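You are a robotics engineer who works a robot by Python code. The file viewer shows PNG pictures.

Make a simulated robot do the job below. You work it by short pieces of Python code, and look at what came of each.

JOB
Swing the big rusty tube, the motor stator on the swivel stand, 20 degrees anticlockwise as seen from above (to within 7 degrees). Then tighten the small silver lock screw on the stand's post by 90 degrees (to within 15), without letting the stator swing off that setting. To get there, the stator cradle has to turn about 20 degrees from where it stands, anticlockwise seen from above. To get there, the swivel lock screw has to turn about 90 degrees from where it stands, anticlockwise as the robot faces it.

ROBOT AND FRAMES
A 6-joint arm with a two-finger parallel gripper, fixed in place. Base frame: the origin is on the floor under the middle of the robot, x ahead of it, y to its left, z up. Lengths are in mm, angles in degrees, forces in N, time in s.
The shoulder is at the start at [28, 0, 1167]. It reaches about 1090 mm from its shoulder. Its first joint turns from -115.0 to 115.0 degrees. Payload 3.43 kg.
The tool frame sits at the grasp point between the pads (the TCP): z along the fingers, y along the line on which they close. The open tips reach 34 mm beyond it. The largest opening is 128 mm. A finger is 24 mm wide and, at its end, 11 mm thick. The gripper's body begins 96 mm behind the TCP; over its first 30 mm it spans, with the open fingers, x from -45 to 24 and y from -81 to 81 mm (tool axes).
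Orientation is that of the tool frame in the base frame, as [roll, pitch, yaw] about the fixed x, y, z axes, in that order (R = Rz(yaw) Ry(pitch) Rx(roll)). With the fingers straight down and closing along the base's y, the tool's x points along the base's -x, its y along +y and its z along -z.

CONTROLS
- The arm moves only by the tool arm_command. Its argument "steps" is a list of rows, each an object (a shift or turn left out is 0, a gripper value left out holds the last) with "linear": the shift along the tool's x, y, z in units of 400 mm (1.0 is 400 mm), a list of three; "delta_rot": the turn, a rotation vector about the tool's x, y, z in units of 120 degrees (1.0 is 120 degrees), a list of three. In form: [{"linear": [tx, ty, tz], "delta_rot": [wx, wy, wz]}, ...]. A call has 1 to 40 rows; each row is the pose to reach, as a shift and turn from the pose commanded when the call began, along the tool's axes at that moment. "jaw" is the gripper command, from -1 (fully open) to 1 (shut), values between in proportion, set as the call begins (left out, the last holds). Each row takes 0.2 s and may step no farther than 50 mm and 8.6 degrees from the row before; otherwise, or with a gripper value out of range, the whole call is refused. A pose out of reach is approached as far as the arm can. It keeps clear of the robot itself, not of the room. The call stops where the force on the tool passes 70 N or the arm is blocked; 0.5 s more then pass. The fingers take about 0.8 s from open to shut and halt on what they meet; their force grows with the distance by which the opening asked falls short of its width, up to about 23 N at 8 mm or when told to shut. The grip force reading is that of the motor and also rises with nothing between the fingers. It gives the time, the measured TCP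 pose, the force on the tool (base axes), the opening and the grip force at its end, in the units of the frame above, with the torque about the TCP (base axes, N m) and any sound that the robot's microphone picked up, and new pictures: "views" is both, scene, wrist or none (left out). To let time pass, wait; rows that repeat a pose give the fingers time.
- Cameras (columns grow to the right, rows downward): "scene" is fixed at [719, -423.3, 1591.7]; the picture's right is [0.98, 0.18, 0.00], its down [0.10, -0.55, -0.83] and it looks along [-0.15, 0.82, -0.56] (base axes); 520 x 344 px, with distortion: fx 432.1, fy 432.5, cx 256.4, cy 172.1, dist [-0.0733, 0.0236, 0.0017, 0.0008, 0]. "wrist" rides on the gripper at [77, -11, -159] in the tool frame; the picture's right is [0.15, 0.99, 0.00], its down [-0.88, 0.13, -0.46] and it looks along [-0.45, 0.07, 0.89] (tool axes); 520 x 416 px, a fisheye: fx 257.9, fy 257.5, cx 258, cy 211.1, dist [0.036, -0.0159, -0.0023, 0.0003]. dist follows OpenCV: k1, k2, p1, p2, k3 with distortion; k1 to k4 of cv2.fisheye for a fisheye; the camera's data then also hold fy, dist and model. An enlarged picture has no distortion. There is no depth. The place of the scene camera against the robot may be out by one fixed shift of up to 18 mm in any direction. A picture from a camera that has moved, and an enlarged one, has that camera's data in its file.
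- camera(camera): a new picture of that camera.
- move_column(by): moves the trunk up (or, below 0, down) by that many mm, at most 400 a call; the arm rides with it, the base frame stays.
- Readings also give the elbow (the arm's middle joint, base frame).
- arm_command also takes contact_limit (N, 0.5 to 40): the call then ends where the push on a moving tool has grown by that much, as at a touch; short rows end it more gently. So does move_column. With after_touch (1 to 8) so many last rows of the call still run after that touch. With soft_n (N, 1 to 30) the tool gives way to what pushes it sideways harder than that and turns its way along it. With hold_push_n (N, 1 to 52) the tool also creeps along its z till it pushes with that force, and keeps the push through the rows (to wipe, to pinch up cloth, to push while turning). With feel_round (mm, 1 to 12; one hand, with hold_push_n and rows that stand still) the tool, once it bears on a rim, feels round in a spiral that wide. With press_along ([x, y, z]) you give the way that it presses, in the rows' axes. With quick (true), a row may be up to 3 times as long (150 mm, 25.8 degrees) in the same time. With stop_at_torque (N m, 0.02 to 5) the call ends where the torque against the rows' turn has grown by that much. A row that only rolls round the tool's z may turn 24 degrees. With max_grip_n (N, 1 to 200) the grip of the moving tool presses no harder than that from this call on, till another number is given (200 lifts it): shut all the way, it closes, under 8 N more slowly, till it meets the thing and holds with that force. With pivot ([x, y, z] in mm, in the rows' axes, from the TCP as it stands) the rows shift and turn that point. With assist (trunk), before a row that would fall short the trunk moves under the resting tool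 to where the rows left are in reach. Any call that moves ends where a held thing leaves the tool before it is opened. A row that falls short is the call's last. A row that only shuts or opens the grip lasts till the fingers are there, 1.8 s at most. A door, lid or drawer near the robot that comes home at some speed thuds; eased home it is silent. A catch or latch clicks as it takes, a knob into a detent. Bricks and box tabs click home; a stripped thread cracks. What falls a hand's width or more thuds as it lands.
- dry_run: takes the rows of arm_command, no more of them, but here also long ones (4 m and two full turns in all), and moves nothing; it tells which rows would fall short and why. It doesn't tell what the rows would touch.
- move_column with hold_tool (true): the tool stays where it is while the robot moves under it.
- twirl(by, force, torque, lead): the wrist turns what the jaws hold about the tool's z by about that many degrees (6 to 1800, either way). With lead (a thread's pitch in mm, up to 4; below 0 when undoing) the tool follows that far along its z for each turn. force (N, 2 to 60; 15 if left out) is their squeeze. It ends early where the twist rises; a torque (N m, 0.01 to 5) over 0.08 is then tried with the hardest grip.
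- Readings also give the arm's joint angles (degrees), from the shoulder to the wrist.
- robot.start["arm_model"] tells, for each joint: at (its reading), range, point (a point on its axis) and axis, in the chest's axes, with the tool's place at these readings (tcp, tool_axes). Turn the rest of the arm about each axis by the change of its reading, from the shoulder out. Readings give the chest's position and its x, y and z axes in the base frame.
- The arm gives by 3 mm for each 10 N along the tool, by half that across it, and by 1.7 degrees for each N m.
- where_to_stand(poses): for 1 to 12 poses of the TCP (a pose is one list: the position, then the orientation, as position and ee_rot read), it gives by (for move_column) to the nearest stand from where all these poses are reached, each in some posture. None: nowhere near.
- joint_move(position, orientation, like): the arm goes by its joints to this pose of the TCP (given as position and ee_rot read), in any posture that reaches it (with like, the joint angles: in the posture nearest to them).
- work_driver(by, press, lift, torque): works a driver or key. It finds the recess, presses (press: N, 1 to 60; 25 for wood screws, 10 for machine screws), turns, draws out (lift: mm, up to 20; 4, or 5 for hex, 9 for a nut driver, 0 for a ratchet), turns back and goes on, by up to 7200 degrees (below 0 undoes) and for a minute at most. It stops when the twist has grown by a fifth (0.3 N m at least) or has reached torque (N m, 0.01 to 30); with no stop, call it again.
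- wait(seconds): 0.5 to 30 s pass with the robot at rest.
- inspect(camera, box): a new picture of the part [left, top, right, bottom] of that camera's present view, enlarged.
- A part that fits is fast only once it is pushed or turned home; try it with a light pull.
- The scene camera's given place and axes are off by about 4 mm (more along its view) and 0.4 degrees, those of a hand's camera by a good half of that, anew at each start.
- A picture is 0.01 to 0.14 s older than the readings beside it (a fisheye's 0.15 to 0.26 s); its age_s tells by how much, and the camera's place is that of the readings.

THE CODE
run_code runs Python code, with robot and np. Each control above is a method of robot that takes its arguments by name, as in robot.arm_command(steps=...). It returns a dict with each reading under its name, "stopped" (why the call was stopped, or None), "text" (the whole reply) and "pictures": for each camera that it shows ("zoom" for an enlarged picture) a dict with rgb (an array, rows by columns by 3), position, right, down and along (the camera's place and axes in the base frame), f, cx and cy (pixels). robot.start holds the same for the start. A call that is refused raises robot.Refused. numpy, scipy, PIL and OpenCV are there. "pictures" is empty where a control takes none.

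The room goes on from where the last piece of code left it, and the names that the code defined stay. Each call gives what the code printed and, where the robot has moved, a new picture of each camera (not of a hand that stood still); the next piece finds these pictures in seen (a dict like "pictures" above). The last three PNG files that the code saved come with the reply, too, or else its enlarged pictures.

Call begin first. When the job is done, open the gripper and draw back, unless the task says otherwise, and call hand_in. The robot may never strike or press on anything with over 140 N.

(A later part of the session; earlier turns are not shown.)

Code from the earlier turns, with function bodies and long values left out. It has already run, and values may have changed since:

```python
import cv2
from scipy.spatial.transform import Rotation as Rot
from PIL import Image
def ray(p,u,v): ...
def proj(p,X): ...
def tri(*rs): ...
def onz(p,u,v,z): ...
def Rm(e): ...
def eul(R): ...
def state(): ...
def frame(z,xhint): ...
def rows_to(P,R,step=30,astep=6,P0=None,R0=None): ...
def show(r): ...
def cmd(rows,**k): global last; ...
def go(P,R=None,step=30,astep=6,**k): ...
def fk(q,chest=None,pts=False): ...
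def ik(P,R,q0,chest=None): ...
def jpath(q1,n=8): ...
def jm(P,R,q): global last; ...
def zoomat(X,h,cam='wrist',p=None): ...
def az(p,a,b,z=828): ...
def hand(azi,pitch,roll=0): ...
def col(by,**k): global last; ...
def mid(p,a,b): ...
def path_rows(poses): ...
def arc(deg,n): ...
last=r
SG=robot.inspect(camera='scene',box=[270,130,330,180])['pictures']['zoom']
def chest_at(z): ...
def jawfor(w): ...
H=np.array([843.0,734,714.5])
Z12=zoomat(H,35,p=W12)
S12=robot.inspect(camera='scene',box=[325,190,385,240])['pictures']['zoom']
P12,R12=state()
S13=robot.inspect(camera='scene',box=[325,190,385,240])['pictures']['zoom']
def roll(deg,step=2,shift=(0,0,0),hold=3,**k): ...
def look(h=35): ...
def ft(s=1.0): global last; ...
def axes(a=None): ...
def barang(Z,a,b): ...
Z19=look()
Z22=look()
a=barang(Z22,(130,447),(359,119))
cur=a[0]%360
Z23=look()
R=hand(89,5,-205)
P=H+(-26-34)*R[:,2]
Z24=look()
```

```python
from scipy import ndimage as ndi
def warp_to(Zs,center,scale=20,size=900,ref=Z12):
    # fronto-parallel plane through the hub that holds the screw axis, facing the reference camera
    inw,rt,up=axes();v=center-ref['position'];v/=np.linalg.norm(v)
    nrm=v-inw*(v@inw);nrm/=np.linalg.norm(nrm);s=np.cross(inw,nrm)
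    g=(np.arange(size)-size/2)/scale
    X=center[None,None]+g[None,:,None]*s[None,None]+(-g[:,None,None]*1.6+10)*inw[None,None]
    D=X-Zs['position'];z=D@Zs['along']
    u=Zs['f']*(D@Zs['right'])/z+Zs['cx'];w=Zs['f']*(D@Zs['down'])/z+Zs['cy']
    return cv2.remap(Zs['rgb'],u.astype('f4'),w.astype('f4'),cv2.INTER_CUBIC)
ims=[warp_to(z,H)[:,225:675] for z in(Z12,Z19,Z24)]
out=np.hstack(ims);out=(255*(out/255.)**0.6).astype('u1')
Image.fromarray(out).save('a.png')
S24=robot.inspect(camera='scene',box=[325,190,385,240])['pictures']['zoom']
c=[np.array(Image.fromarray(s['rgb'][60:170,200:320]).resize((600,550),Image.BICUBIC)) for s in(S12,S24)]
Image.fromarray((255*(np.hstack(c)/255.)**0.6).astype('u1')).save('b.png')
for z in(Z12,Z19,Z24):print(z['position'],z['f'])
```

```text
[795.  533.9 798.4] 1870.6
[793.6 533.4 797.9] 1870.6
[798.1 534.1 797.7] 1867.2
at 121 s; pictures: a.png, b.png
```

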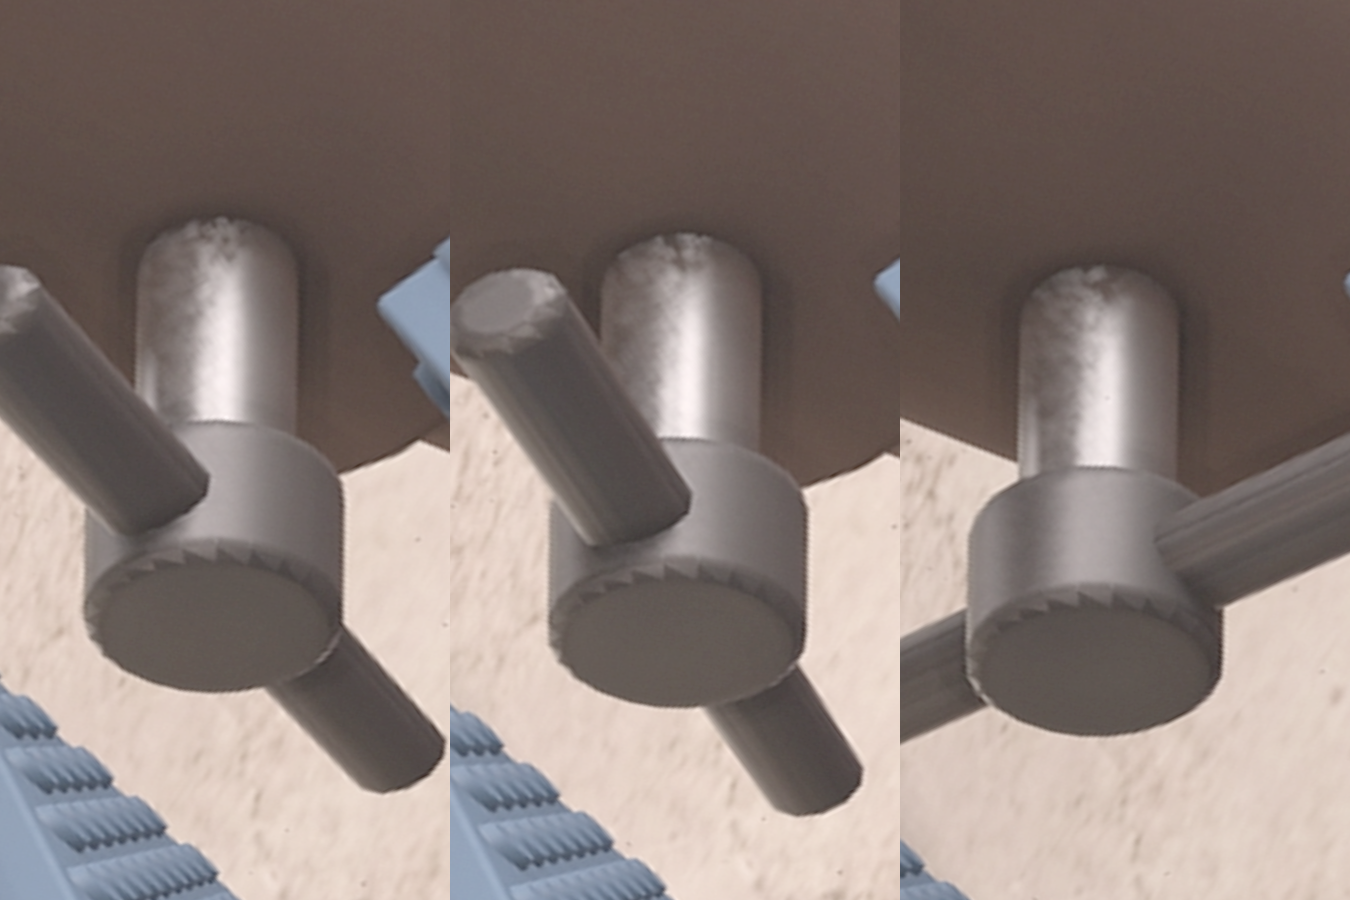

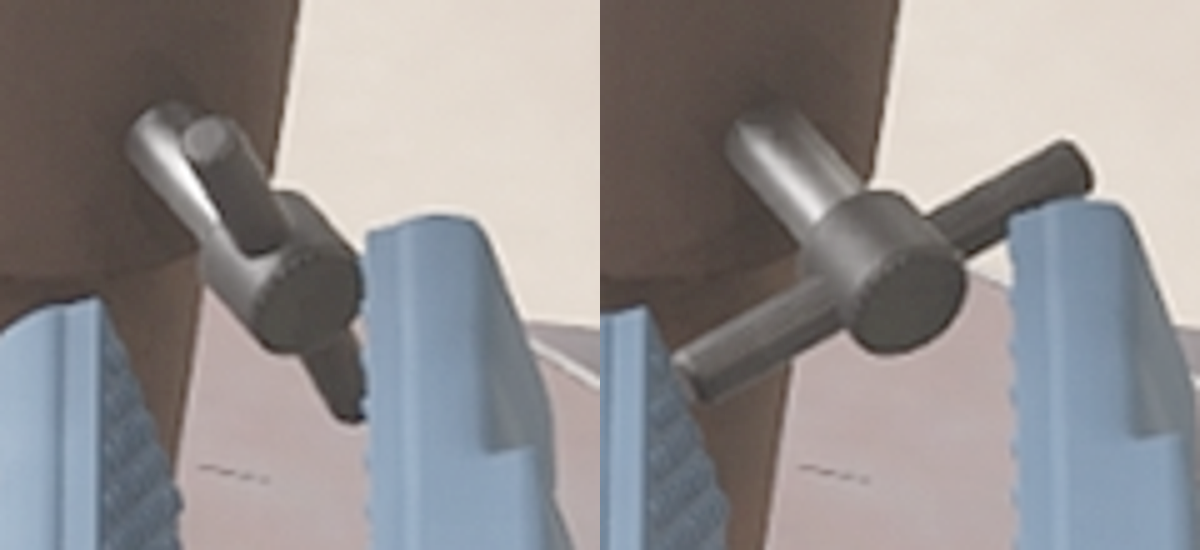

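```python
def edge(img,p0,p1):
    g=img.astype(float).sum(2);t=np.linspace(0,1,81)
    x=p0[0]+(p1[0]-p0[0])*t;y=p0[1]+(p1[1]-p0[1])*t
    v=ndi.map_coordinates(g,[y,x],order=1);a,b=v[:12].mean(),v[-12:].mean()
    return np.mean((b-v)/(b-a))*np.hypot(p1[0]-p0[0],p1[1]-p0[1])
for name,segs in {'hub bottom':[((x,126.5),(x,134.5)) for x in(254,255,256,257)],'hub lower left':[((252+k,124+k*.8),(246+k,130+k*.8)) for k in(0,1)],'hub top':[((x,102),(x+2,94)) for x in(259,260,261)],'collar edge':[((253,y),(263,y)) for y in(68,72,76)]}.items():
    print(name,[np.round(np.mean([edge(s['rgb'],*g) for g in segs]),2) for s in(S12,S13,S24)])
inw,rt,up=axes();print('px per mm inward',proj(S12,H+inw)-proj(S12,H))
SG2=robot.inspect(camera='scene',box=[270,130,330,180])['pictures']['zoom']
SH2=robot.inspect(camera='scene',box=[335,165,415,225])['pictures']['zoom']
```

```text
hub bottom [np.float64(4.13), np.float64(4.09), np.float64(4.18)]
hub lower left [np.float64(3.52), np.float64(3.54), np.float64(3.7)]
hub top [np.float64(3.11), np.float64(3.17), np.float64(3.18)]
collar edge [np.float64(4.96), np.float64(4.91), np.float64(4.95)]
px per mm inward [[-1.05765657 -1.22960874]]
at 121 s; pictures: 177_zoom.png, 178_zoom.png
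```

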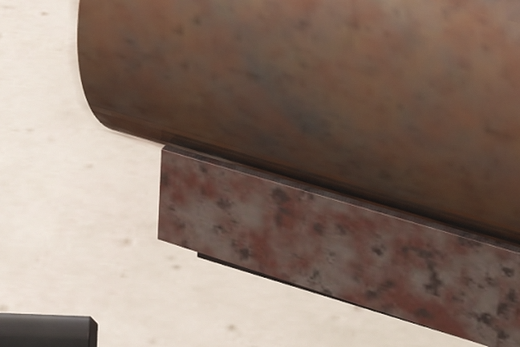

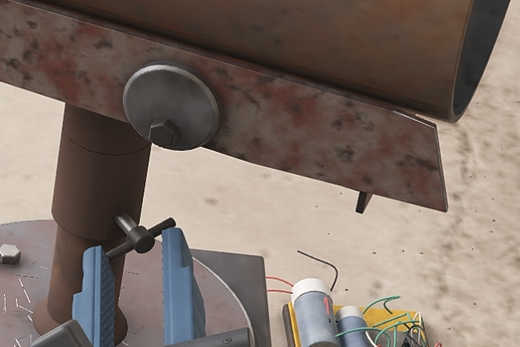

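```python
R=hand(89,5,-205);P=H+(-26-34)*R[:,2]
r=go(P,R,step=4,jaw=jawfor(24))
R=hand(89,5,-132);r=go(P,R,astep=6)
P=H+(-10-34)*R[:,2];r=go(P,R,step=4,contact_limit=4)
P=H+(10-34)*R[:,2];r=go(P,R,step=3,contact_limit=4)
ft()
Z25=look()
```

```text
clock: 122.5
position: [839.8, 673.6, 720.5]
ee_rot: [102.1, -64.3, 167.9]
wrist_force: [0.0, 0.6, -0.4]
torque: [-0.04, -0.02, -0.04]
gripper_width: 23.5
finger_force: 0.2
joint angles: [-31.9, 64.5, 0.0, 47.0, -82.2, -57.5, -137.4]
elbow: [489.3, 207.4, 859.0]
joints allow a turn about the tool's z of: [310.0, -30.0]
trunk travel left (down, up): [-229.0, 561.0]
chest position: [152.5, 0.5, 715.1]
chest axes: [[1.0, 0.0, -0.0001], [0.0, 1.0, -0.0001], [0.0001, 0.0001, 1.0]]
clock: 125.4
position: [842.6, 674.4, 719.7]
ee_rot: [-97.0, -41.8, 3.6]
wrist_force: [-0.1, 0.0, -0.2]
torque: [0.02, 0.0, 0.03]
gripper_width: 23.5
finger_force: 0.1
joint angles: [-31.8, 65.1, 0.0, 46.1, -82.4, -57.6, -64.0]
elbow: [491.9, 208.5, 855.8]
joints allow a turn about the tool's z of: [230.0, -100.0]
trunk travel left (down, up): [-229.0, 561.0]
chest position: [152.5, 0.5, 715.1]
chest axes: [[1.0, 0.0, -0.0001], [0.0, 1.0, -0.0001], [0.0001, 0.0001, 1.0]]
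clock: 126.6
position: [842.0, 689.8, 716.7]
ee_rot: [-96.4, -41.8, 3.1]
wrist_force: [0.5, 0.0, 0.8]
torque: [0.0, 0.02, -0.01]
gripper_width: 23.5
finger_force: 0.0
joint angles: [-32.7, 67.0, 0.0, 42.7, -82.5, -56.6, -62.5]
elbow: [492.5, 215.1, 841.3]
joints allow a turn about the tool's z of: [230.0, -110.0]
trunk travel left (down, up): [-229.0, 561.0]
chest position: [152.5, 0.5, 715.1]
chest axes: [[1.0, 0.0, -0.0001], [0.0, 1.0, -0.0001], [0.0001, 0.0001, 1.0]]
clock: 128.5
position: [842.1, 708.9, 718.4]
ee_rot: [-96.4, -41.8, 3.0]
wrist_force: [0.1, -0.1, -0.3]
torque: [0.05, 0.0, 0.04]
gripper_width: 23.5
finger_force: 0.1
joint angles: [-33.9, 70.3, 0.0, 36.1, -84.2, -55.1, -58.8]
elbow: [492.0, 229.6, 820.0]
joints allow a turn about the tool's z of: [230.0, -110.0]
trunk travel left (down, up): [-229.0, 561.0]
chest position: [152.5, 0.5, 715.1]
chest axes: [[1.0, 0.0, -0.0001], [0.0, 1.0, -0.0001], [0.0001, 0.0001, 1.0]]
F [-0.3, -0.3, 0.3] T [0.01, -0.03, 0.01] Ttool [ 0.013  0.002 -0.03 ] w 23.5 0.0 H in tool [-1.   1.6 25.3] J7 -58.7
at 130 s; pictures: scene, wrist, 185_zoom.png
```

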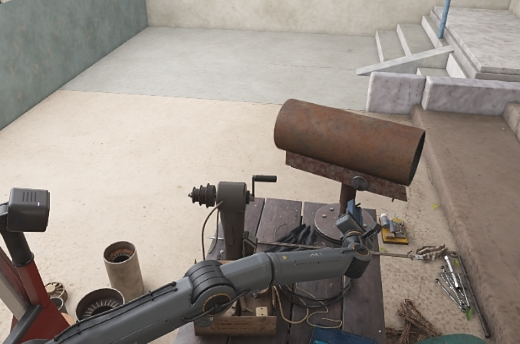

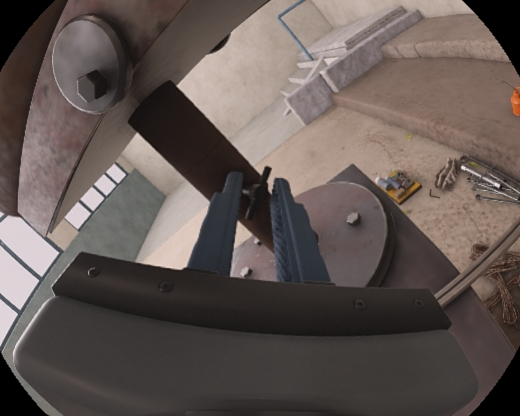

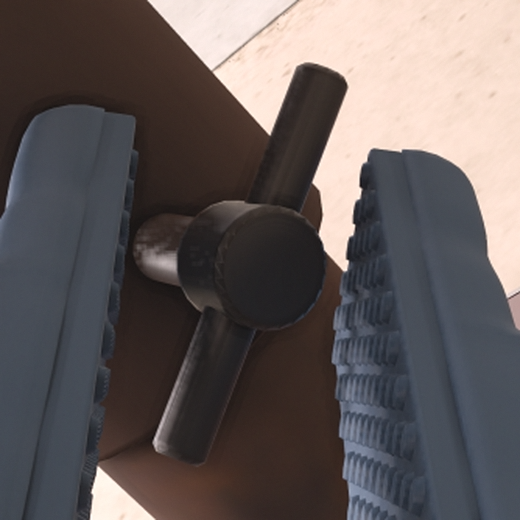

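```python
print(barang(Z25,(180,452),(323,74)))
r=roll(-24,step=2,shift=(0,1,0.5),hold=1,stop_at_torque=0.25)
ft()
Z26=look()
```

```text
(-157.8, 42.7, array([842.5, 733.7, 715.3]))
clock: 132.2
position: [844.2, 710.0, 718.4]
ee_rot: [-102.0, -65.3, 10.2]
wrist_force: [0.5, 1.7, -0.1]
torque: [-0.03, 0.11, -0.04]
gripper_width: 24.7
finger_force: 3.0
joint angles: [-33.8, 71.3, 0.0, 34.2, -85.3, -55.4, -81.1]
elbow: [496.4, 229.9, 811.7]
joints allow a turn about the tool's z of: [250.0, -90.0]
trunk travel left (down, up): [-229.0, 561.0]
chest position: [152.5, 0.5, 715.1]
chest axes: [[1.0, 0.0002, -0.0001], [-0.0002, 1.0, -0.0002], [0.0001, 0.0002, 1.0]]
F [-1.4, 0.4, 0.7] T [-0.02, 0.07, -0.03] Ttool [-0.03  -0.009  0.072] w 24.7 3.2 H in tool [-2.3 -0.6 24.2] J7 -81.1
at 133 s; pictures: scene, wrist, 190_zoom.png
```

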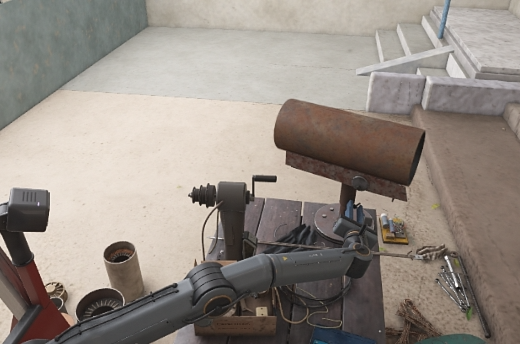

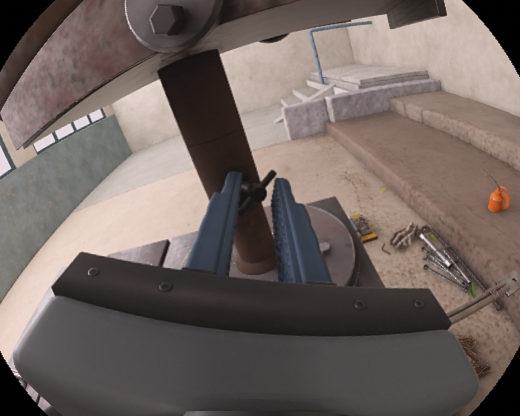

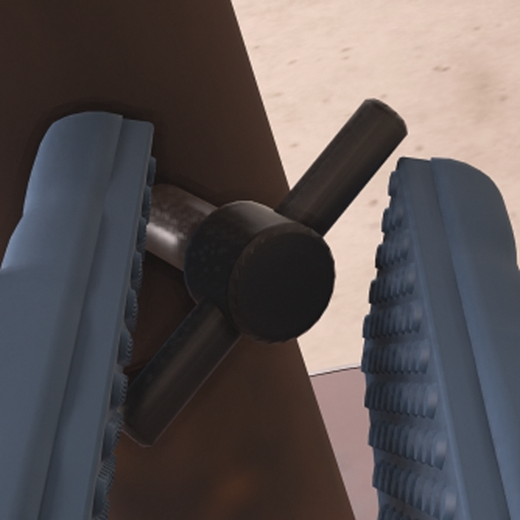

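```python
print(barang(Z26,(132,430),(387,115)))
r=roll(-4,step=1,hold=1,stop_at_torque=0.2)
ft(2)
Z27=look()
```

```text
(-154.5, 43.1, array([842.1, 733.5, 714.3]))
clock: 134.7
position: [844.1, 710.1, 718.5]
ee_rot: [-104.3, -69.1, 12.3]
wrist_force: [-0.3, 2.5, 0.9]
torque: [-0.05, 0.17, -0.05]
gripper_width: 24.9
finger_force: 3.9
joint angles: [-33.9, 70.8, 0.0, 35.0, -85.0, -55.0, -85.4]
elbow: [495.7, 229.5, 815.7]
joints allow a turn about the tool's z of: [250.0, -80.0]
trunk travel left (down, up): [-229.0, 561.0]
chest position: [152.5, 0.5, 715.1]
chest axes: [[1.0, 0.0002, -0.0001], [-0.0002, 1.0, -0.0002], [0.0001, 0.0002, 1.0]]
F [-0.3, 1.6, 0.6] T [0.0, 0.08, -0.07] Ttool [-0.059  0.021  0.086] w 24.9 3.0 H in tool [-2.2 -0.8 24.1] J7 -85.5
at 137 s; pictures: scene, wrist, 195_zoom.png
```

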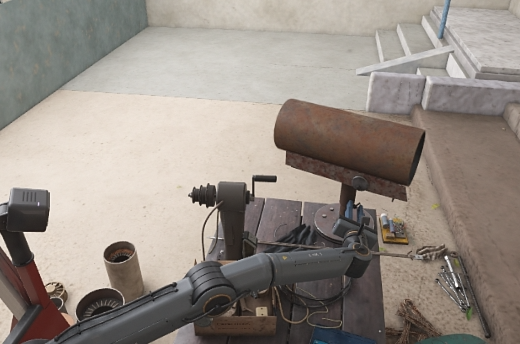

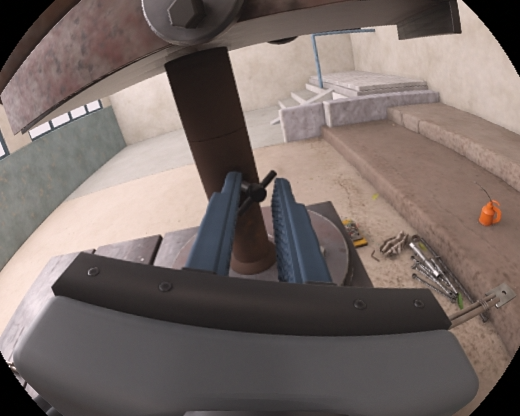

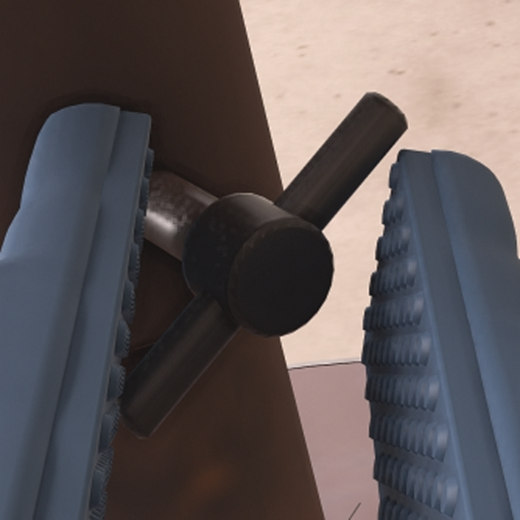

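```python
print(barang(Z27,(128,422),(389,109)))
r=roll(14,step=3,hold=0,jaw=jawfor(28))
r=cmd([{'linear':[0,0,-i*5/400]} for i in range(1,9)],contact_limit=5)
ft()
Z28=look()
```

```text
(-151.6, 43.3, array([842.7, 733.8, 715.3]))
clock: 138.2
position: [844.4, 709.3, 716.3]
ee_rot: [-98.9, -55.9, 6.7]
wrist_force: [0.3, 0.0, 0.3]
torque: [-0.03, 0.01, 0.02]
gripper_width: 28.3
finger_force: 0.1
joint angles: [-33.8, 71.1, 0.0, 34.5, -85.3, -55.4, -71.7]
elbow: [493.1, 228.2, 811.9]
joints allow a turn about the tool's z of: [240.0, -100.0]
trunk travel left (down, up): [-229.0, 561.0]
chest position: [152.5, 0.5, 715.0]
chest axes: [[1.0, 0.0, -0.0001], [0.0, 1.0, -0.0001], [0.0001, 0.0001, 1.0]]
clock: 140.2
position: [843.0, 671.2, 720.0]
ee_rot: [-99.0, -55.4, 6.8]
wrist_force: [-0.4, 1.1, 0.6]
torque: [0.02, 0.01, 0.01]
gripper_width: 28.3
finger_force: 0.1
joint angles: [-31.5, 65.0, 0.0, 46.1, -82.7, -58.2, -77.5]
elbow: [492.5, 205.3, 853.9]
joints allow a turn about the tool's z of: [250.0, -90.0]
trunk travel left (down, up): [-229.0, 561.0]
chest position: [152.5, 0.5, 715.1]
chest axes: [[1.0, 0.0, -0.0001], [0.0, 1.0, -0.0001], [0.0001, 0.0001, 1.0]]
F [0.5, 0.3, 0.2] T [0.01, -0.02, 0.01] Ttool [ 0.013  0.004 -0.021] w 28.3 0.1 H in tool [-0.7 -0.7 63. ] J7 -77.4
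at 141 s; pictures: scene, wrist, 201_zoom.png
```

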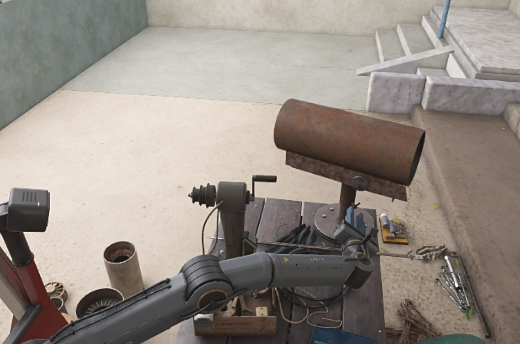

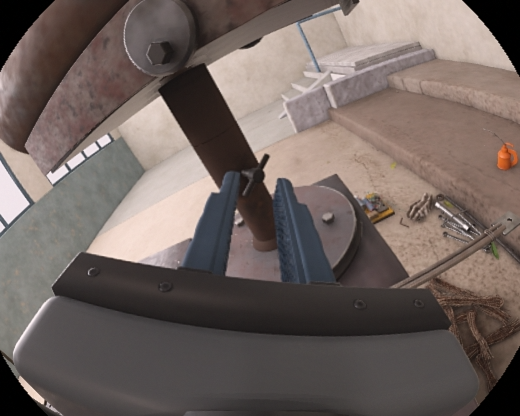

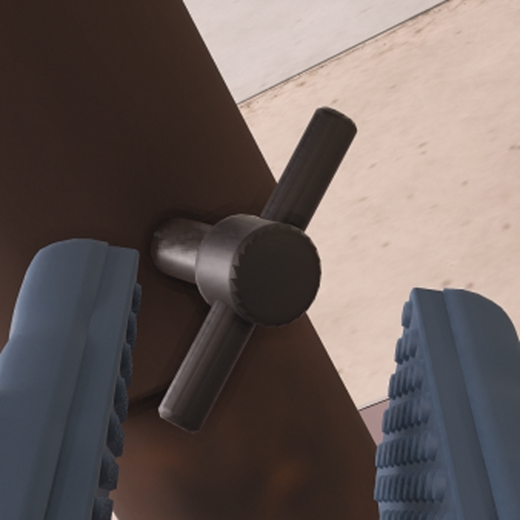

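```python
print(barang(Z28,(178,422),(337,118)))
p,R_=state()
r=go([850,560,750],hand(85,5,-145),step=15,jaw=1)
Rp=hand(71.5,2,0)
Ppush=np.array([897.9,623.5,855.6])
Pa=Ppush-65*Rp[:,2]
r=go(Pa,hand(71.5,2,-145),step=15)
r=go(Pa,Rp,astep=8)
r=go(Ppush-15*Rp[:,2],Rp,step=8,contact_limit=4)
ft()
r=cmd([{'linear':[0,0,i*1.5/400]} for i in range(1,14)],contact_limit=2.5)
ft()
```

```text
(-151.4, 43.3, array([842. , 733.4, 714.7]))
clock: 143.2
position: [849.6, 558.1, 749.3]
ee_rot: [-98.3, -54.7, 1.7]
wrist_force: [-1.0, 0.4, 0.5]
torque: [0.0, 0.02, -0.01]
gripper_width: 0.0
finger_force: 18.1
joint angles: [-24.6, 51.8, 0.0, 67.9, -78.8, -61.9, -86.2]
elbow: [476.7, 149.5, 943.5]
joints allow a turn about the tool's z of: [250.0, -80.0]
trunk travel left (down, up): [-229.0, 561.0]
chest position: [152.5, 0.5, 715.1]
chest axes: [[1.0, 0.0, -0.0001], [0.0, 1.0, -0.0001], [0.0001, 0.0001, 1.0]]
clock: 145.1
position: [878.6, 562.8, 859.7]
ee_rot: [-93.6, -55.1, -15.4]
wrist_force: [-0.7, -0.5, -0.7]
torque: [-0.01, -0.03, -0.04]
gripper_width: 0.0
finger_force: 17.5
joint angles: [-26.7, 43.5, 0.0, 69.1, -71.3, -48.1, -84.1]
elbow: [437.4, 141.5, 991.7]
joints allow a turn about the tool's z of: [250.0, -80.0]
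trunk travel left (down, up): [-229.0, 561.0]
chest position: [152.5, 0.5, 715.1]
chest axes: [[1.0, 0.0, -0.0001], [0.0, 1.0, -0.0001], [0.0001, 0.0001, 1.0]]
clock: 149.4
position: [876.1, 563.5, 857.8]
ee_rot: [-177.2, 88.0, -105.8]
wrist_force: [-0.1, -0.7, -0.8]
torque: [0.0, -0.02, -0.02]
gripper_width: 0.0
finger_force: 18.2
joint angles: [-26.9, 43.1, 0.0, 70.1, -70.4, -48.0, 60.0]
elbow: [436.1, 145.9, 994.8]
joints allow a turn about the tool's z of: [110.0, -230.0]
trunk travel left (down, up): [-229.0, 561.0]
chest position: [152.5, 0.5, 715.1]
chest axes: [[1.0, 0.0, -0.0001], [0.0, 1.0, -0.0001], [0.0001, 0.0001, 1.0]]
clock: 151.8
position: [893.1, 609.6, 855.8]
ee_rot: [-178.4, 88.0, -106.9]
wrist_force: [0.1, 0.0, 0.4]
torque: [-0.02, 0.02, 0.02]
gripper_width: 0.0
finger_force: 18.2
joint angles: [-29.4, 49.2, 0.0, 59.4, -73.1, -44.4, 65.1]
elbow: [452.7, 171.2, 958.3]
joints allow a turn about the tool's z of: [100.0, -230.0]
trunk travel left (down, up): [-229.0, 561.0]
chest position: [152.5, 0.5, 715.1]
chest axes: [[1.0, 0.0, -0.0001], [0.0, 1.0, -0.0001], [0.0001, 0.0001, 1.0]]
F [0.2, 0.2, -0.7] T [0.01, 0.0, 0.0] Ttool [-0.    -0.009  0.003] w 0.0 17.7 H in tool [137.1  87.2 107. ] J7 65.0
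clock: 155.8
position: [900.1, 624.1, 854.5]
ee_rot: [-178.0, 88.0, -106.7]
wrist_force: [0.1, -0.5, 0.8]
torque: [0.04, -0.04, -0.02]
gripper_width: 0.0
finger_force: 18.7
joint angles: [-30.1, 51.4, 0.0, 55.4, -74.3, -43.1, 67.2]
elbow: [461.9, 179.9, 945.0]
joints allow a turn about the tool's z of: [100.0, -240.0]
trunk travel left (down, up): [-231.0, 559.0]
chest position: [152.5, 0.5, 715.1]
chest axes: [[1.0, 0.0, -0.0001], [0.0, 1.0, -0.0001], [0.0001, 0.0001, 1.0]]
stopped in row 12: the force on the tool changed by as much as was asked; the commanded pose now lies on the row's line, as far along as the tool got
F [0.4, -1.7, 0.3] T [0.05, -0.03, 0.01] Ttool [-0.009 -0.057 -0.013] w 0.0 17.7 H in tool [136.6  89.5  90.9] J7 67.2
at 157 s; pictures: scene, wrist
```

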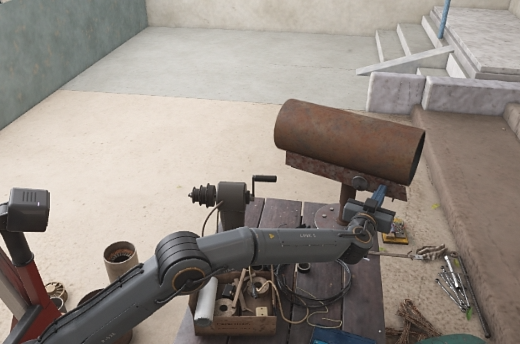

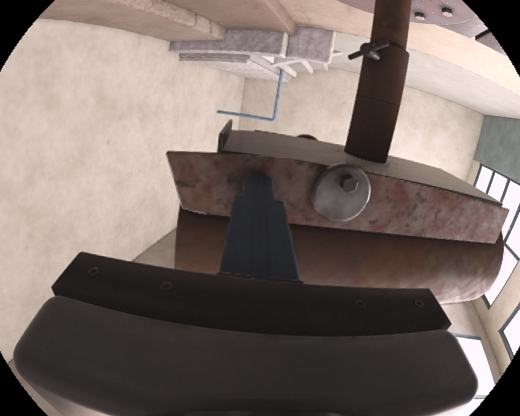

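```python
def plate():
    a=robot.inspect(camera='scene',box=[270,130,330,180])['pictures']['zoom'];return a
def shift_px(a,b):
    ga=cv2.cvtColor(a['rgb'],cv2.COLOR_RGB2GRAY).astype('f4')[130:280,130:260];gb=cv2.cvtColor(b['rgb'],cv2.COLOR_RGB2GRAY).astype('f4')[130:280,130:260]
    M=np.eye(2,3,dtype='f4');_,M=cv2.findTransformECC(ga,gb,M,cv2.MOTION_TRANSLATION);return M[:,2]
X=onz(SG,158,239,828);Cs=np.array([820,770,0.]);M1=Rot.from_euler('z',1,degrees=True).as_matrix()
dpx=(proj(SG,Cs+M1@(X-Cs))-proj(SG,X))[0];print('px per deg',dpx)
def moved(a): return round(float(shift_px(SG,a)@dpx/(dpx@dpx)),2)
print('moved',moved(plate()))
t=np.array([0.815,0.58,0])
def trylock(n=6):
    for i in range(n):
        p,R_=state()
        global last
        last=robot.arm_command(steps=[{'linear':list(R_.T@t*1.0/400)}])
        r=robot.wait(seconds=1);last=r;F=np.array(r['wrist_force']);m=moved(plate())
        print(i,F,'tangential',round(-F@t,1),'moved',m)
        if np.linalg.norm(F)>10 or m-m0>0.7: break
m0=moved(plate());trylock()
```

```text
px per deg [-0.32631931  4.35249686]
moved -0.05
0 [-3.5 -4.  -1.1] tangential 5.2 moved -0.03
1 [-2.6 -3.9 -0.1] tangential 4.4 moved -0.01
2 [-5.4 -5.9  0.3] tangential 7.8 moved 0.03
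3 [-5.1 -3.8 -0.2] tangential 6.4 moved 0.06
4 [-9.5 -5.6 -0.5] tangential 11.0 moved 0.11
at 163 s; pictures: scene, wrist, 221_zoom.png, 224_zoom.png, 227_zoom.png
```

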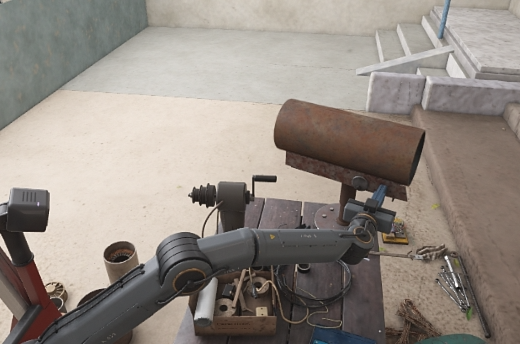

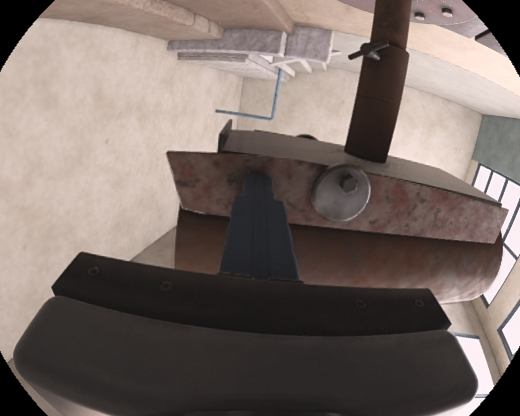

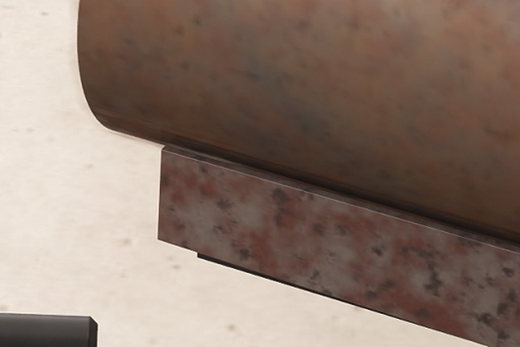

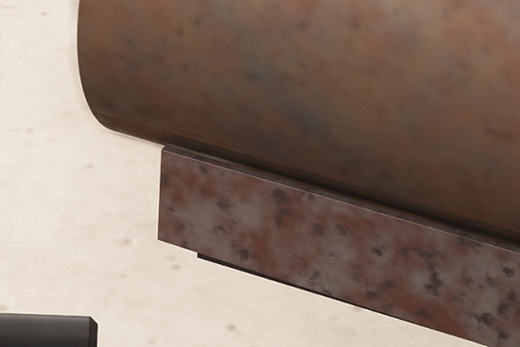

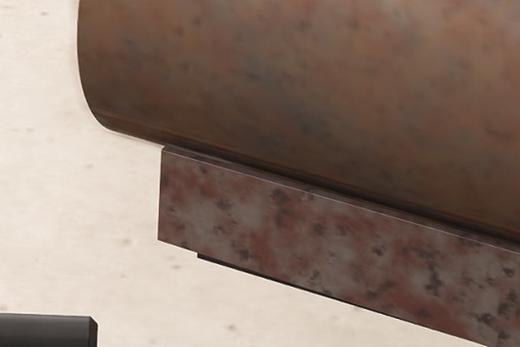

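```python
def trylock(n=6,lim=19,mv=0.9):
    global last
    for i in range(n):
        p,R_=state()
        last=robot.arm_command(steps=[{'linear':list(R_.T@t*1.0/400)}]);F0=np.array(last['wrist_force'])
        r=robot.wait(seconds=1);last=r;F=np.array(r['wrist_force']);m=moved(plate())
        print(i,F,'tangential',round(-F0@t,1),round(-F@t,1),'moved',m)
        if np.linalg.norm(F)>lim or m-m0>mv: break
trylock(6,lim=18)
p,R_=state()
r=cmd([{'linear':[0,0,-i*5/400]} for i in range(1,7)])
print(moved(plate()))
```

```text
0 [-10.1  -7.9  -0.5] tangential 13.3 12.8 moved 0.39
1 [-10.4  -7.   -0.1] tangential 13.2 12.5 moved 0.7
2 [-10.4  -7.4  -0.1] tangential 14.6 12.8 moved 0.99
clock: 169.6
position: [895.1, 598.1, 856.8]
ee_rot: [-178.5, 87.9, -107.2]
wrist_force: [-0.1, -0.4, 0.4]
torque: [0.0, 0.01, -0.01]
gripper_width: 0.0
finger_force: 17.8
joint angles: [-28.6, 48.7, 0.0, 60.3, -73.0, -45.1, 64.8]
elbow: [454.2, 164.3, 962.4]
joints allow a turn about the tool's z of: [100.0, -230.0]
trunk travel left (down, up): [-231.0, 559.0]
chest position: [152.4, 0.5, 715.1]
chest axes: [[1.0, 0.0, -0.0001], [0.0, 1.0, -0.0001], [0.0001, 0.0001, 1.0]]
1.0
at 170 s; pictures: scene, wrist, 234_zoom.png, 237_zoom.png, 239_zoom.png
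```

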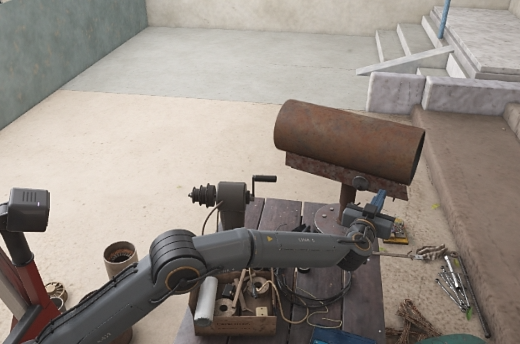

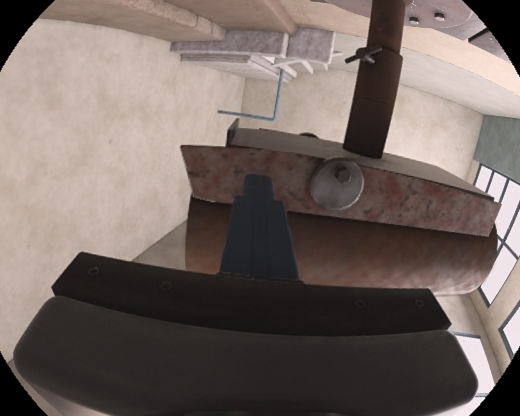

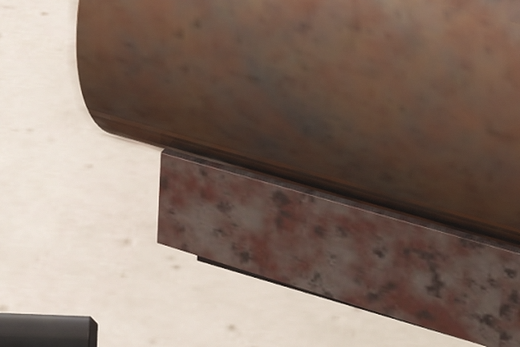

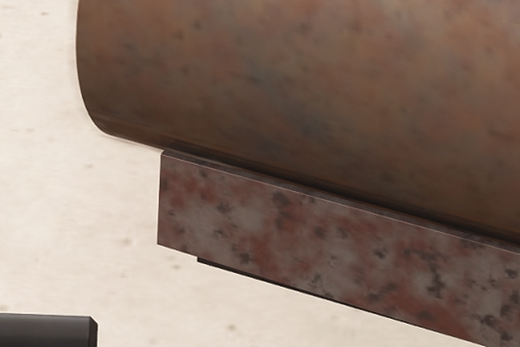

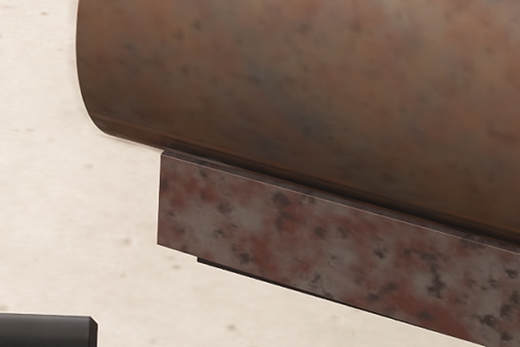

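```python
H=np.array([843.6,734.2,714.9]);AZ=120.
def quiet(f,*a,**k):
    import io,contextlib
    with contextlib.redirect_stdout(io.StringIO()): r=f(*a,**k)
    if r['stopped']: print('STOPPED',r['text'])
    return r
def hp(depth,rl):
    R=hand(89,5,rl);return H+(depth-34)*R[:,2],R
def to_screw(rl,gap=24):
    quiet(go,Pa,Rp,step=15)
    quiet(go,Pa,hand(71.5,2,rl),astep=8)
    quiet(go,[850,560,750],hand(85,5,rl),step=15)
    quiet(go,*hp(-26,rl),step=15,jaw=jawfor(gap),contact_limit=6)
def insert(rl,depth=10):
    for d,s in((-10,4),(depth,3)):
        r=quiet(go,*hp(d,rl),step=s,contact_limit=4)
        if r['stopped']: return False
    return True
to_screw(-108)
ok=insert(-108);ft()
if ok:
    r=quiet(roll,52,step=2,shift=(0,0,1),hold=1,stop_at_torque=0.3);ft()
Z29=look()
```

```text
F [0.4, 0.0, 0.5] T [0.0, 0.01, 0.01] Ttool [ 0.003 -0.01   0.009] w 24.1 0.2 H in tool [-0.5 -2.4 22.9] J7 -34.3
F [-0.3, -1.4, 0.6] T [0.09, -0.02, -0.03] Ttool [ 0.093 -0.024 -0.016] w 24.1 0.6 H in tool [ 0.1  0.7 24.3] J7 18.3
at 192 s; pictures: scene, wrist, 251_zoom.png
```

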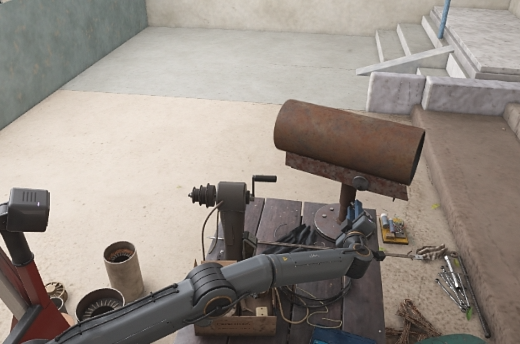

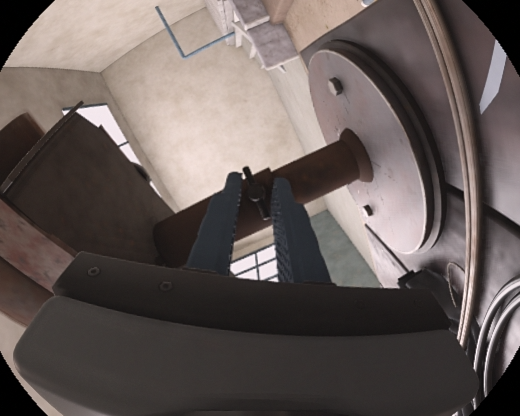

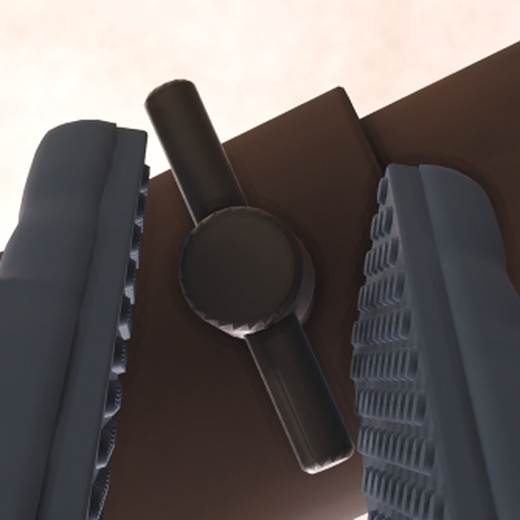

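```python
print(barang(Z29,(329,461),(169,92)))
def out(back=0):
    if back: quiet(roll,back,step=4,hold=0,jaw=jawfor(29))
    quiet(cmd,[{'linear':[0,0,-i*6/400]} for i in range(1,7)],contact_limit=5)
out(-12)
quiet(go,*hp(-26,-150),astep=8);quiet(go,*hp(-26,-237),astep=8,jaw=jawfor(33))
ok=insert(-237);ft()
Z30=look()
```

```text
(179.3, 43.4, array([843.4, 734.1, 717.1]))
F [0.1, 0.5, -0.6] T [-0.03, 0.01, -0.02] Ttool [ 0.015 -0.032  0.011] w 33.2 0.1 H in tool [-1.1  0.7 23.5] J7 -162.3
at 204 s; pictures: scene, wrist, 261_zoom.png
```

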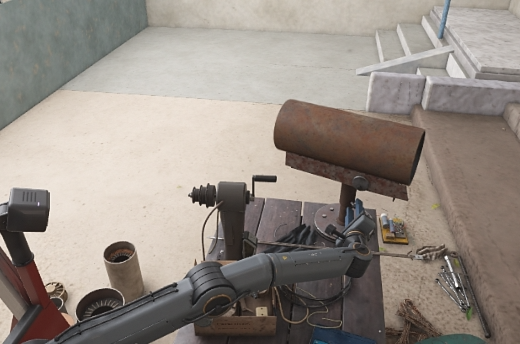

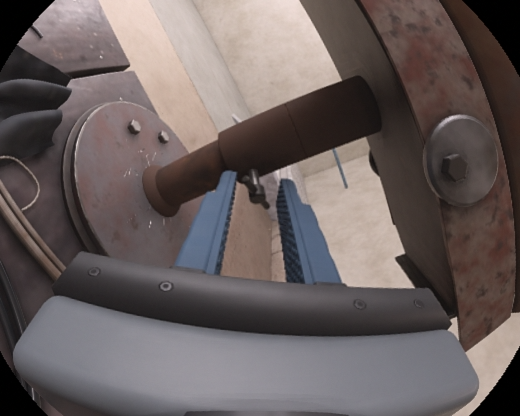

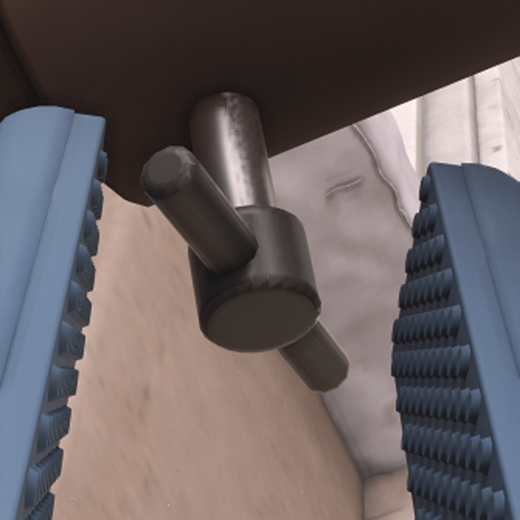

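```python
quiet(cmd,[{'linear':[0,0,0]}]*4,jaw=jawfor(24.3))
r=quiet(roll,60,step=2,shift=(0,0,-1.5),hold=1,stop_at_torque=0.3);ft()
out(-14);ft()
Z31=look()
print('cradle',moved(plate()))
```

```text
F [1.6, -3.0, 0.3] T [0.01, -0.07, -0.11] Ttool [-0.115  0.017 -0.06 ] w 25.0 0.4 H in tool [ 0.1 -1.  25.7] J7 -103.3
F [-0.7, 1.4, -0.2] T [0.0, -0.02, 0.0] Ttool [-0.002 -0.    -0.02 ] w 28.5 0.1 H in tool [ 1.1  0.2 59.8] J7 -122.6
cradle 1.02
at 217 s; pictures: scene, wrist, 270_zoom.png, 271_zoom.png
```

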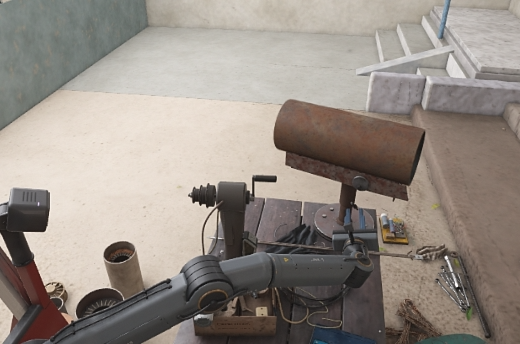

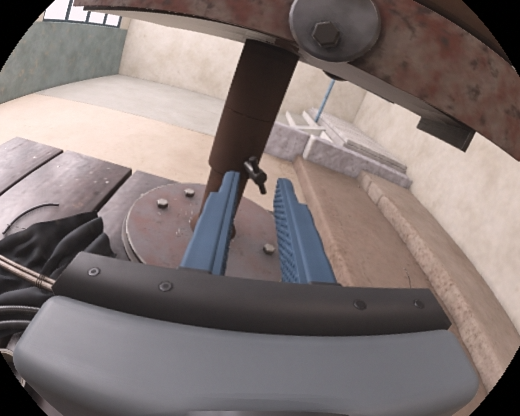

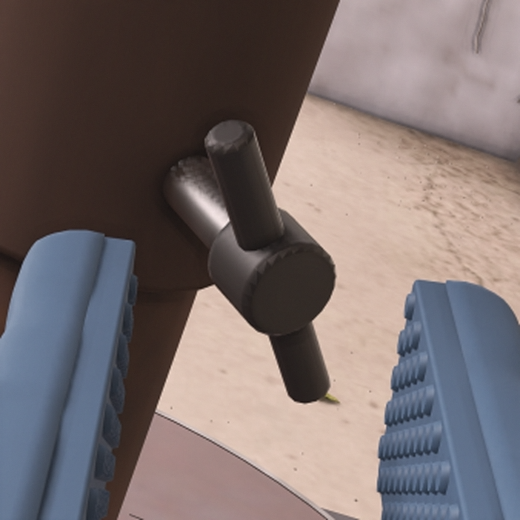

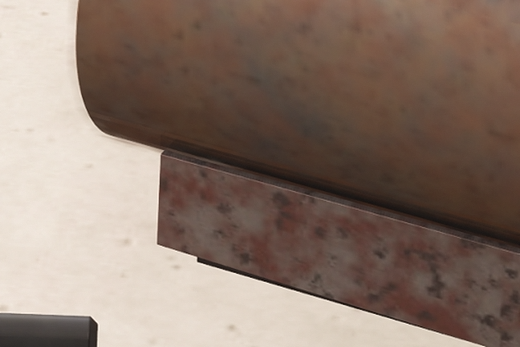

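```python
print(barang(Z31,(229,136),(308,387)))
def to_plate(rl):
    quiet(go,[850,560,750],hand(85,5,rl),step=15,jaw=1)
    quiet(go,Pa,hand(71.5,2,rl),step=15)
    quiet(go,Pa,Rp,astep=8)
    quiet(go,Ppush+np.array([2.2,1.6,0])-12*Rp[:,2],Rp,step=8,contact_limit=4)
    quiet(cmd,[{'linear':[0,0,i*1.5/400]} for i in range(1,13)],contact_limit=2.5)
to_plate(-190)
m0=moved(plate());print(m0)
trylock(8,lim=18,mv=0.55)
quiet(cmd,[{'linear':[0,0,-i*5/400]} for i in range(1,7)])
print(moved(plate()))
```

```text
(126.9, 42.7, array([844.5, 734.7, 714.4]))
1.02
0 [-0.2  0.8  0. ] tangential -0.1 -0.3 moved 1.02
1 [ 0.3  0.4 -0.7] tangential 0.2 -0.5 moved 1.02
2 [-0.4  0.2 -0.5] tangential -0.7 0.2 moved 1.02
3 [-0.6 -0.2  0.7] tangential -0.4 0.6 moved 1.02
4 [ 1.2 -0.4 -0.1] tangential -0.1 -0.7 moved 1.02
5 [0.7 0.9 0.2] tangential 0.7 -1.1 moved 1.02
6 [-0.3 -0.3 -1.6] tangential 0.3 0.4 moved 1.02
7 [0.9 0.4 0.3] tangential 0.5 -1.0 moved 1.01
1.02
at 240 s; pictures: scene, wrist, 299_zoom.png, 302_zoom.png, 304_zoom.png
```

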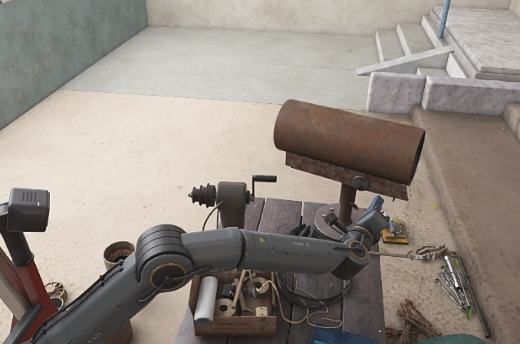

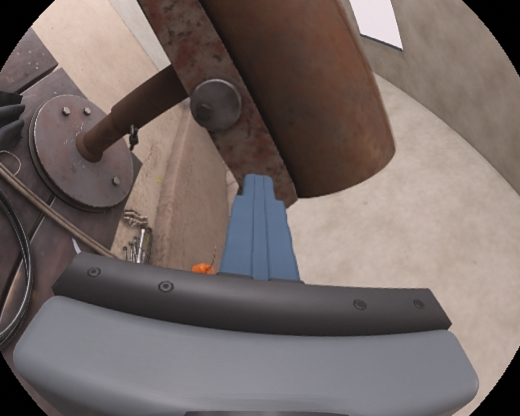

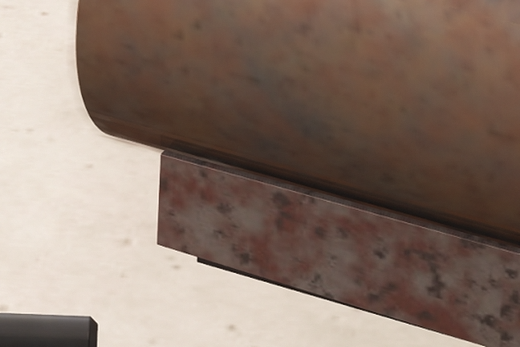

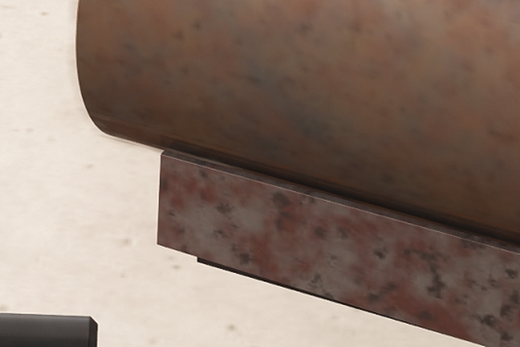

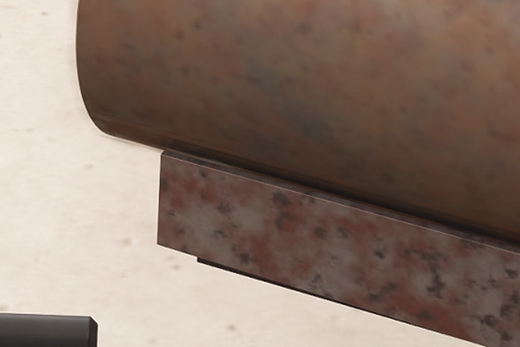

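```python
show(last)
p,R_=state()
r=cmd([{'linear':[0,0,-i*8/400],'delta_rot':[0,0,i*8/120]} for i in range(1,4)])
r=go(Pa,hand(71.5,2,-120),astep=8)
r=go(Pa,Rp,astep=8)
```

```text
{'stopped': None, 'position': [882.3, 557.8, 863.1], 'ee_rot': [93.7, -34.5, 159.7], 'wrist_force': [-0.5, -0.6, 0.8], 'torque': [-0.02, 0.01, 0.03], 'gripper_width': 0.1, 'finger_force': 18.0, 'joint angles': [-26.2, 43.4, 0.0, 68.2, -73.7, -48.0, -172.2], 'elbow': [439.8, 140.5, 993.8], 'chest position': [152.4, 0.4, 715.1]}
clock: 242.0
position: [875.1, 532.6, 863.5]
ee_rot: [95.6, -58.4, 157.2]
wrist_force: [-0.5, 0.5, -0.2]
torque: [0.0, -0.01, -0.02]
gripper_width: 0.1
finger_force: 18.6
joint angles: [-24.7, 40.9, 0.0, 72.6, -73.0, -50.1, -150.0]
elbow: [430.5, 126.6, 1005.9]
joints allow a turn about the tool's z of: [320.0, -20.0]
trunk travel left (down, up): [-231.0, 559.0]
chest position: [152.5, 0.5, 715.0]
chest axes: [[1.0, 0.0, -0.0001], [0.0, 1.0, -0.0001], [0.0001, 0.0001, 1.0]]
clock: 245.0
position: [876.6, 563.5, 856.3]
ee_rot: [-92.2, -30.1, -17.3]
wrist_force: [0.9, -0.2, 0.0]
torque: [-0.02, -0.05, 0.0]
gripper_width: 0.1
finger_force: 17.8
joint angles: [-26.9, 43.4, 0.0, 69.7, -70.6, -48.2, -59.7]
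elbow: [437.6, 145.9, 989.3]
joints allow a turn about the tool's z of: [230.0, -110.0]
trunk travel left (down, up): [-231.0, 559.0]
chest position: [152.5, 0.5, 715.1]
chest axes: [[1.0, 0.0, -0.0001], [0.0, 1.0, -0.0001], [0.0001, 0.0001, 1.0]]
clock: 248.7
position: [877.3, 563.7, 859.3]
ee_rot: [180.0, 87.9, -108.5]
wrist_force: [-0.3, 0.0, -0.1]
torque: [-0.02, -0.01, 0.0]
gripper_width: 0.1
finger_force: 18.8
joint angles: [-26.8, 43.3, 0.0, 69.6, -70.8, -47.9, 60.6]
elbow: [438.0, 143.8, 994.2]
joints allow a turn about the tool's z of: [110.0, -230.0]
trunk travel left (down, up): [-231.0, 559.0]
chest position: [152.5, 0.5, 715.1]
chest axes: [[1.0, 0.0, -0.0001], [0.0, 1.0, -0.0001], [0.0001, 0.0001, 1.0]]
at 249 s; pictures: scene, wrist
```

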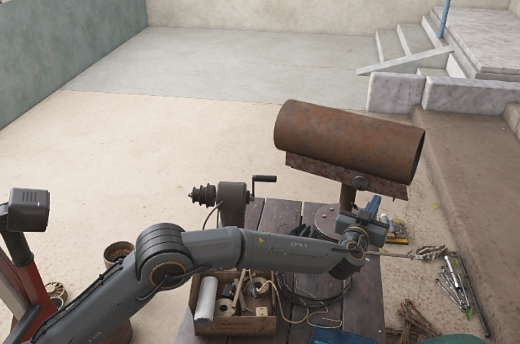

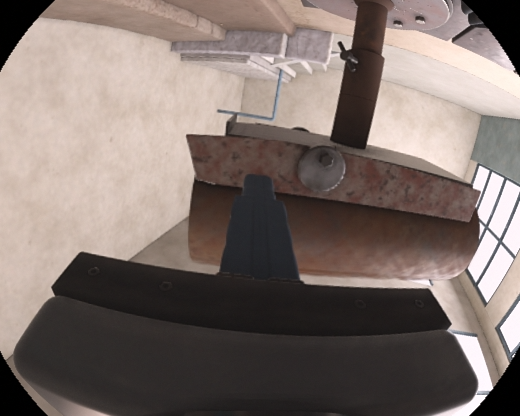

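```python
r=quiet(go,Ppush+np.array([2.2,1.6,0])-12*Rp[:,2],Rp,step=8,contact_limit=4)
r=quiet(cmd,[{'linear':[0,0,i*1.5/400]} for i in range(1,13)],contact_limit=2.5)
m0=moved(plate());print(m0)
trylock(9,lim=18,mv=0.6)
quiet(cmd,[{'linear':[0,0,-i*5/400]} for i in range(1,7)])
print(moved(plate()))
```

```text
STOPPED clock: 253.9
position: [900.7, 625.4, 853.1]
ee_rot: [179.7, 88.0, -109.0]
wrist_force: [-0.1, 0.2, 0.2]
torque: [-0.01, 0.0, -0.02]
gripper_width: 0.1
finger_force: 18.0
joint angles: [-30.2, 52.1, 0.0, 54.1, -75.0, -42.9, 68.2]
elbow: [463.5, 178.1, 941.6]
joints allow a turn about the tool's z of: [100.0, -240.0]
trunk travel left (down, up): [-231.0, 559.0]
chest position: [152.5, 0.5, 715.1]
chest axes: [[1.0, 0.0, -0.0001], [0.0, 1.0, -0.0001], [0.0001, 0.0001, 1.0]]
stopped in row 11: the force on the tool changed by as much as was asked; the commanded pose now lies on the row's line, as far along as the tool got
1.04
0 [-2.9 -3.6 -0.1] tangential 5.4 4.5 moved 1.08
1 [-3.3 -4.6 -0.6] tangential 5.5 5.4 moved 1.11
2 [-5.  -4.1 -0.5] tangential 7.0 6.5 moved 1.24
3 [-3.3 -3.  -0.4] tangential 4.7 4.4 moved 1.65
1.66
at 261 s; pictures: scene, wrist, 321_zoom.png, 324_zoom.png, 326_zoom.png
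```

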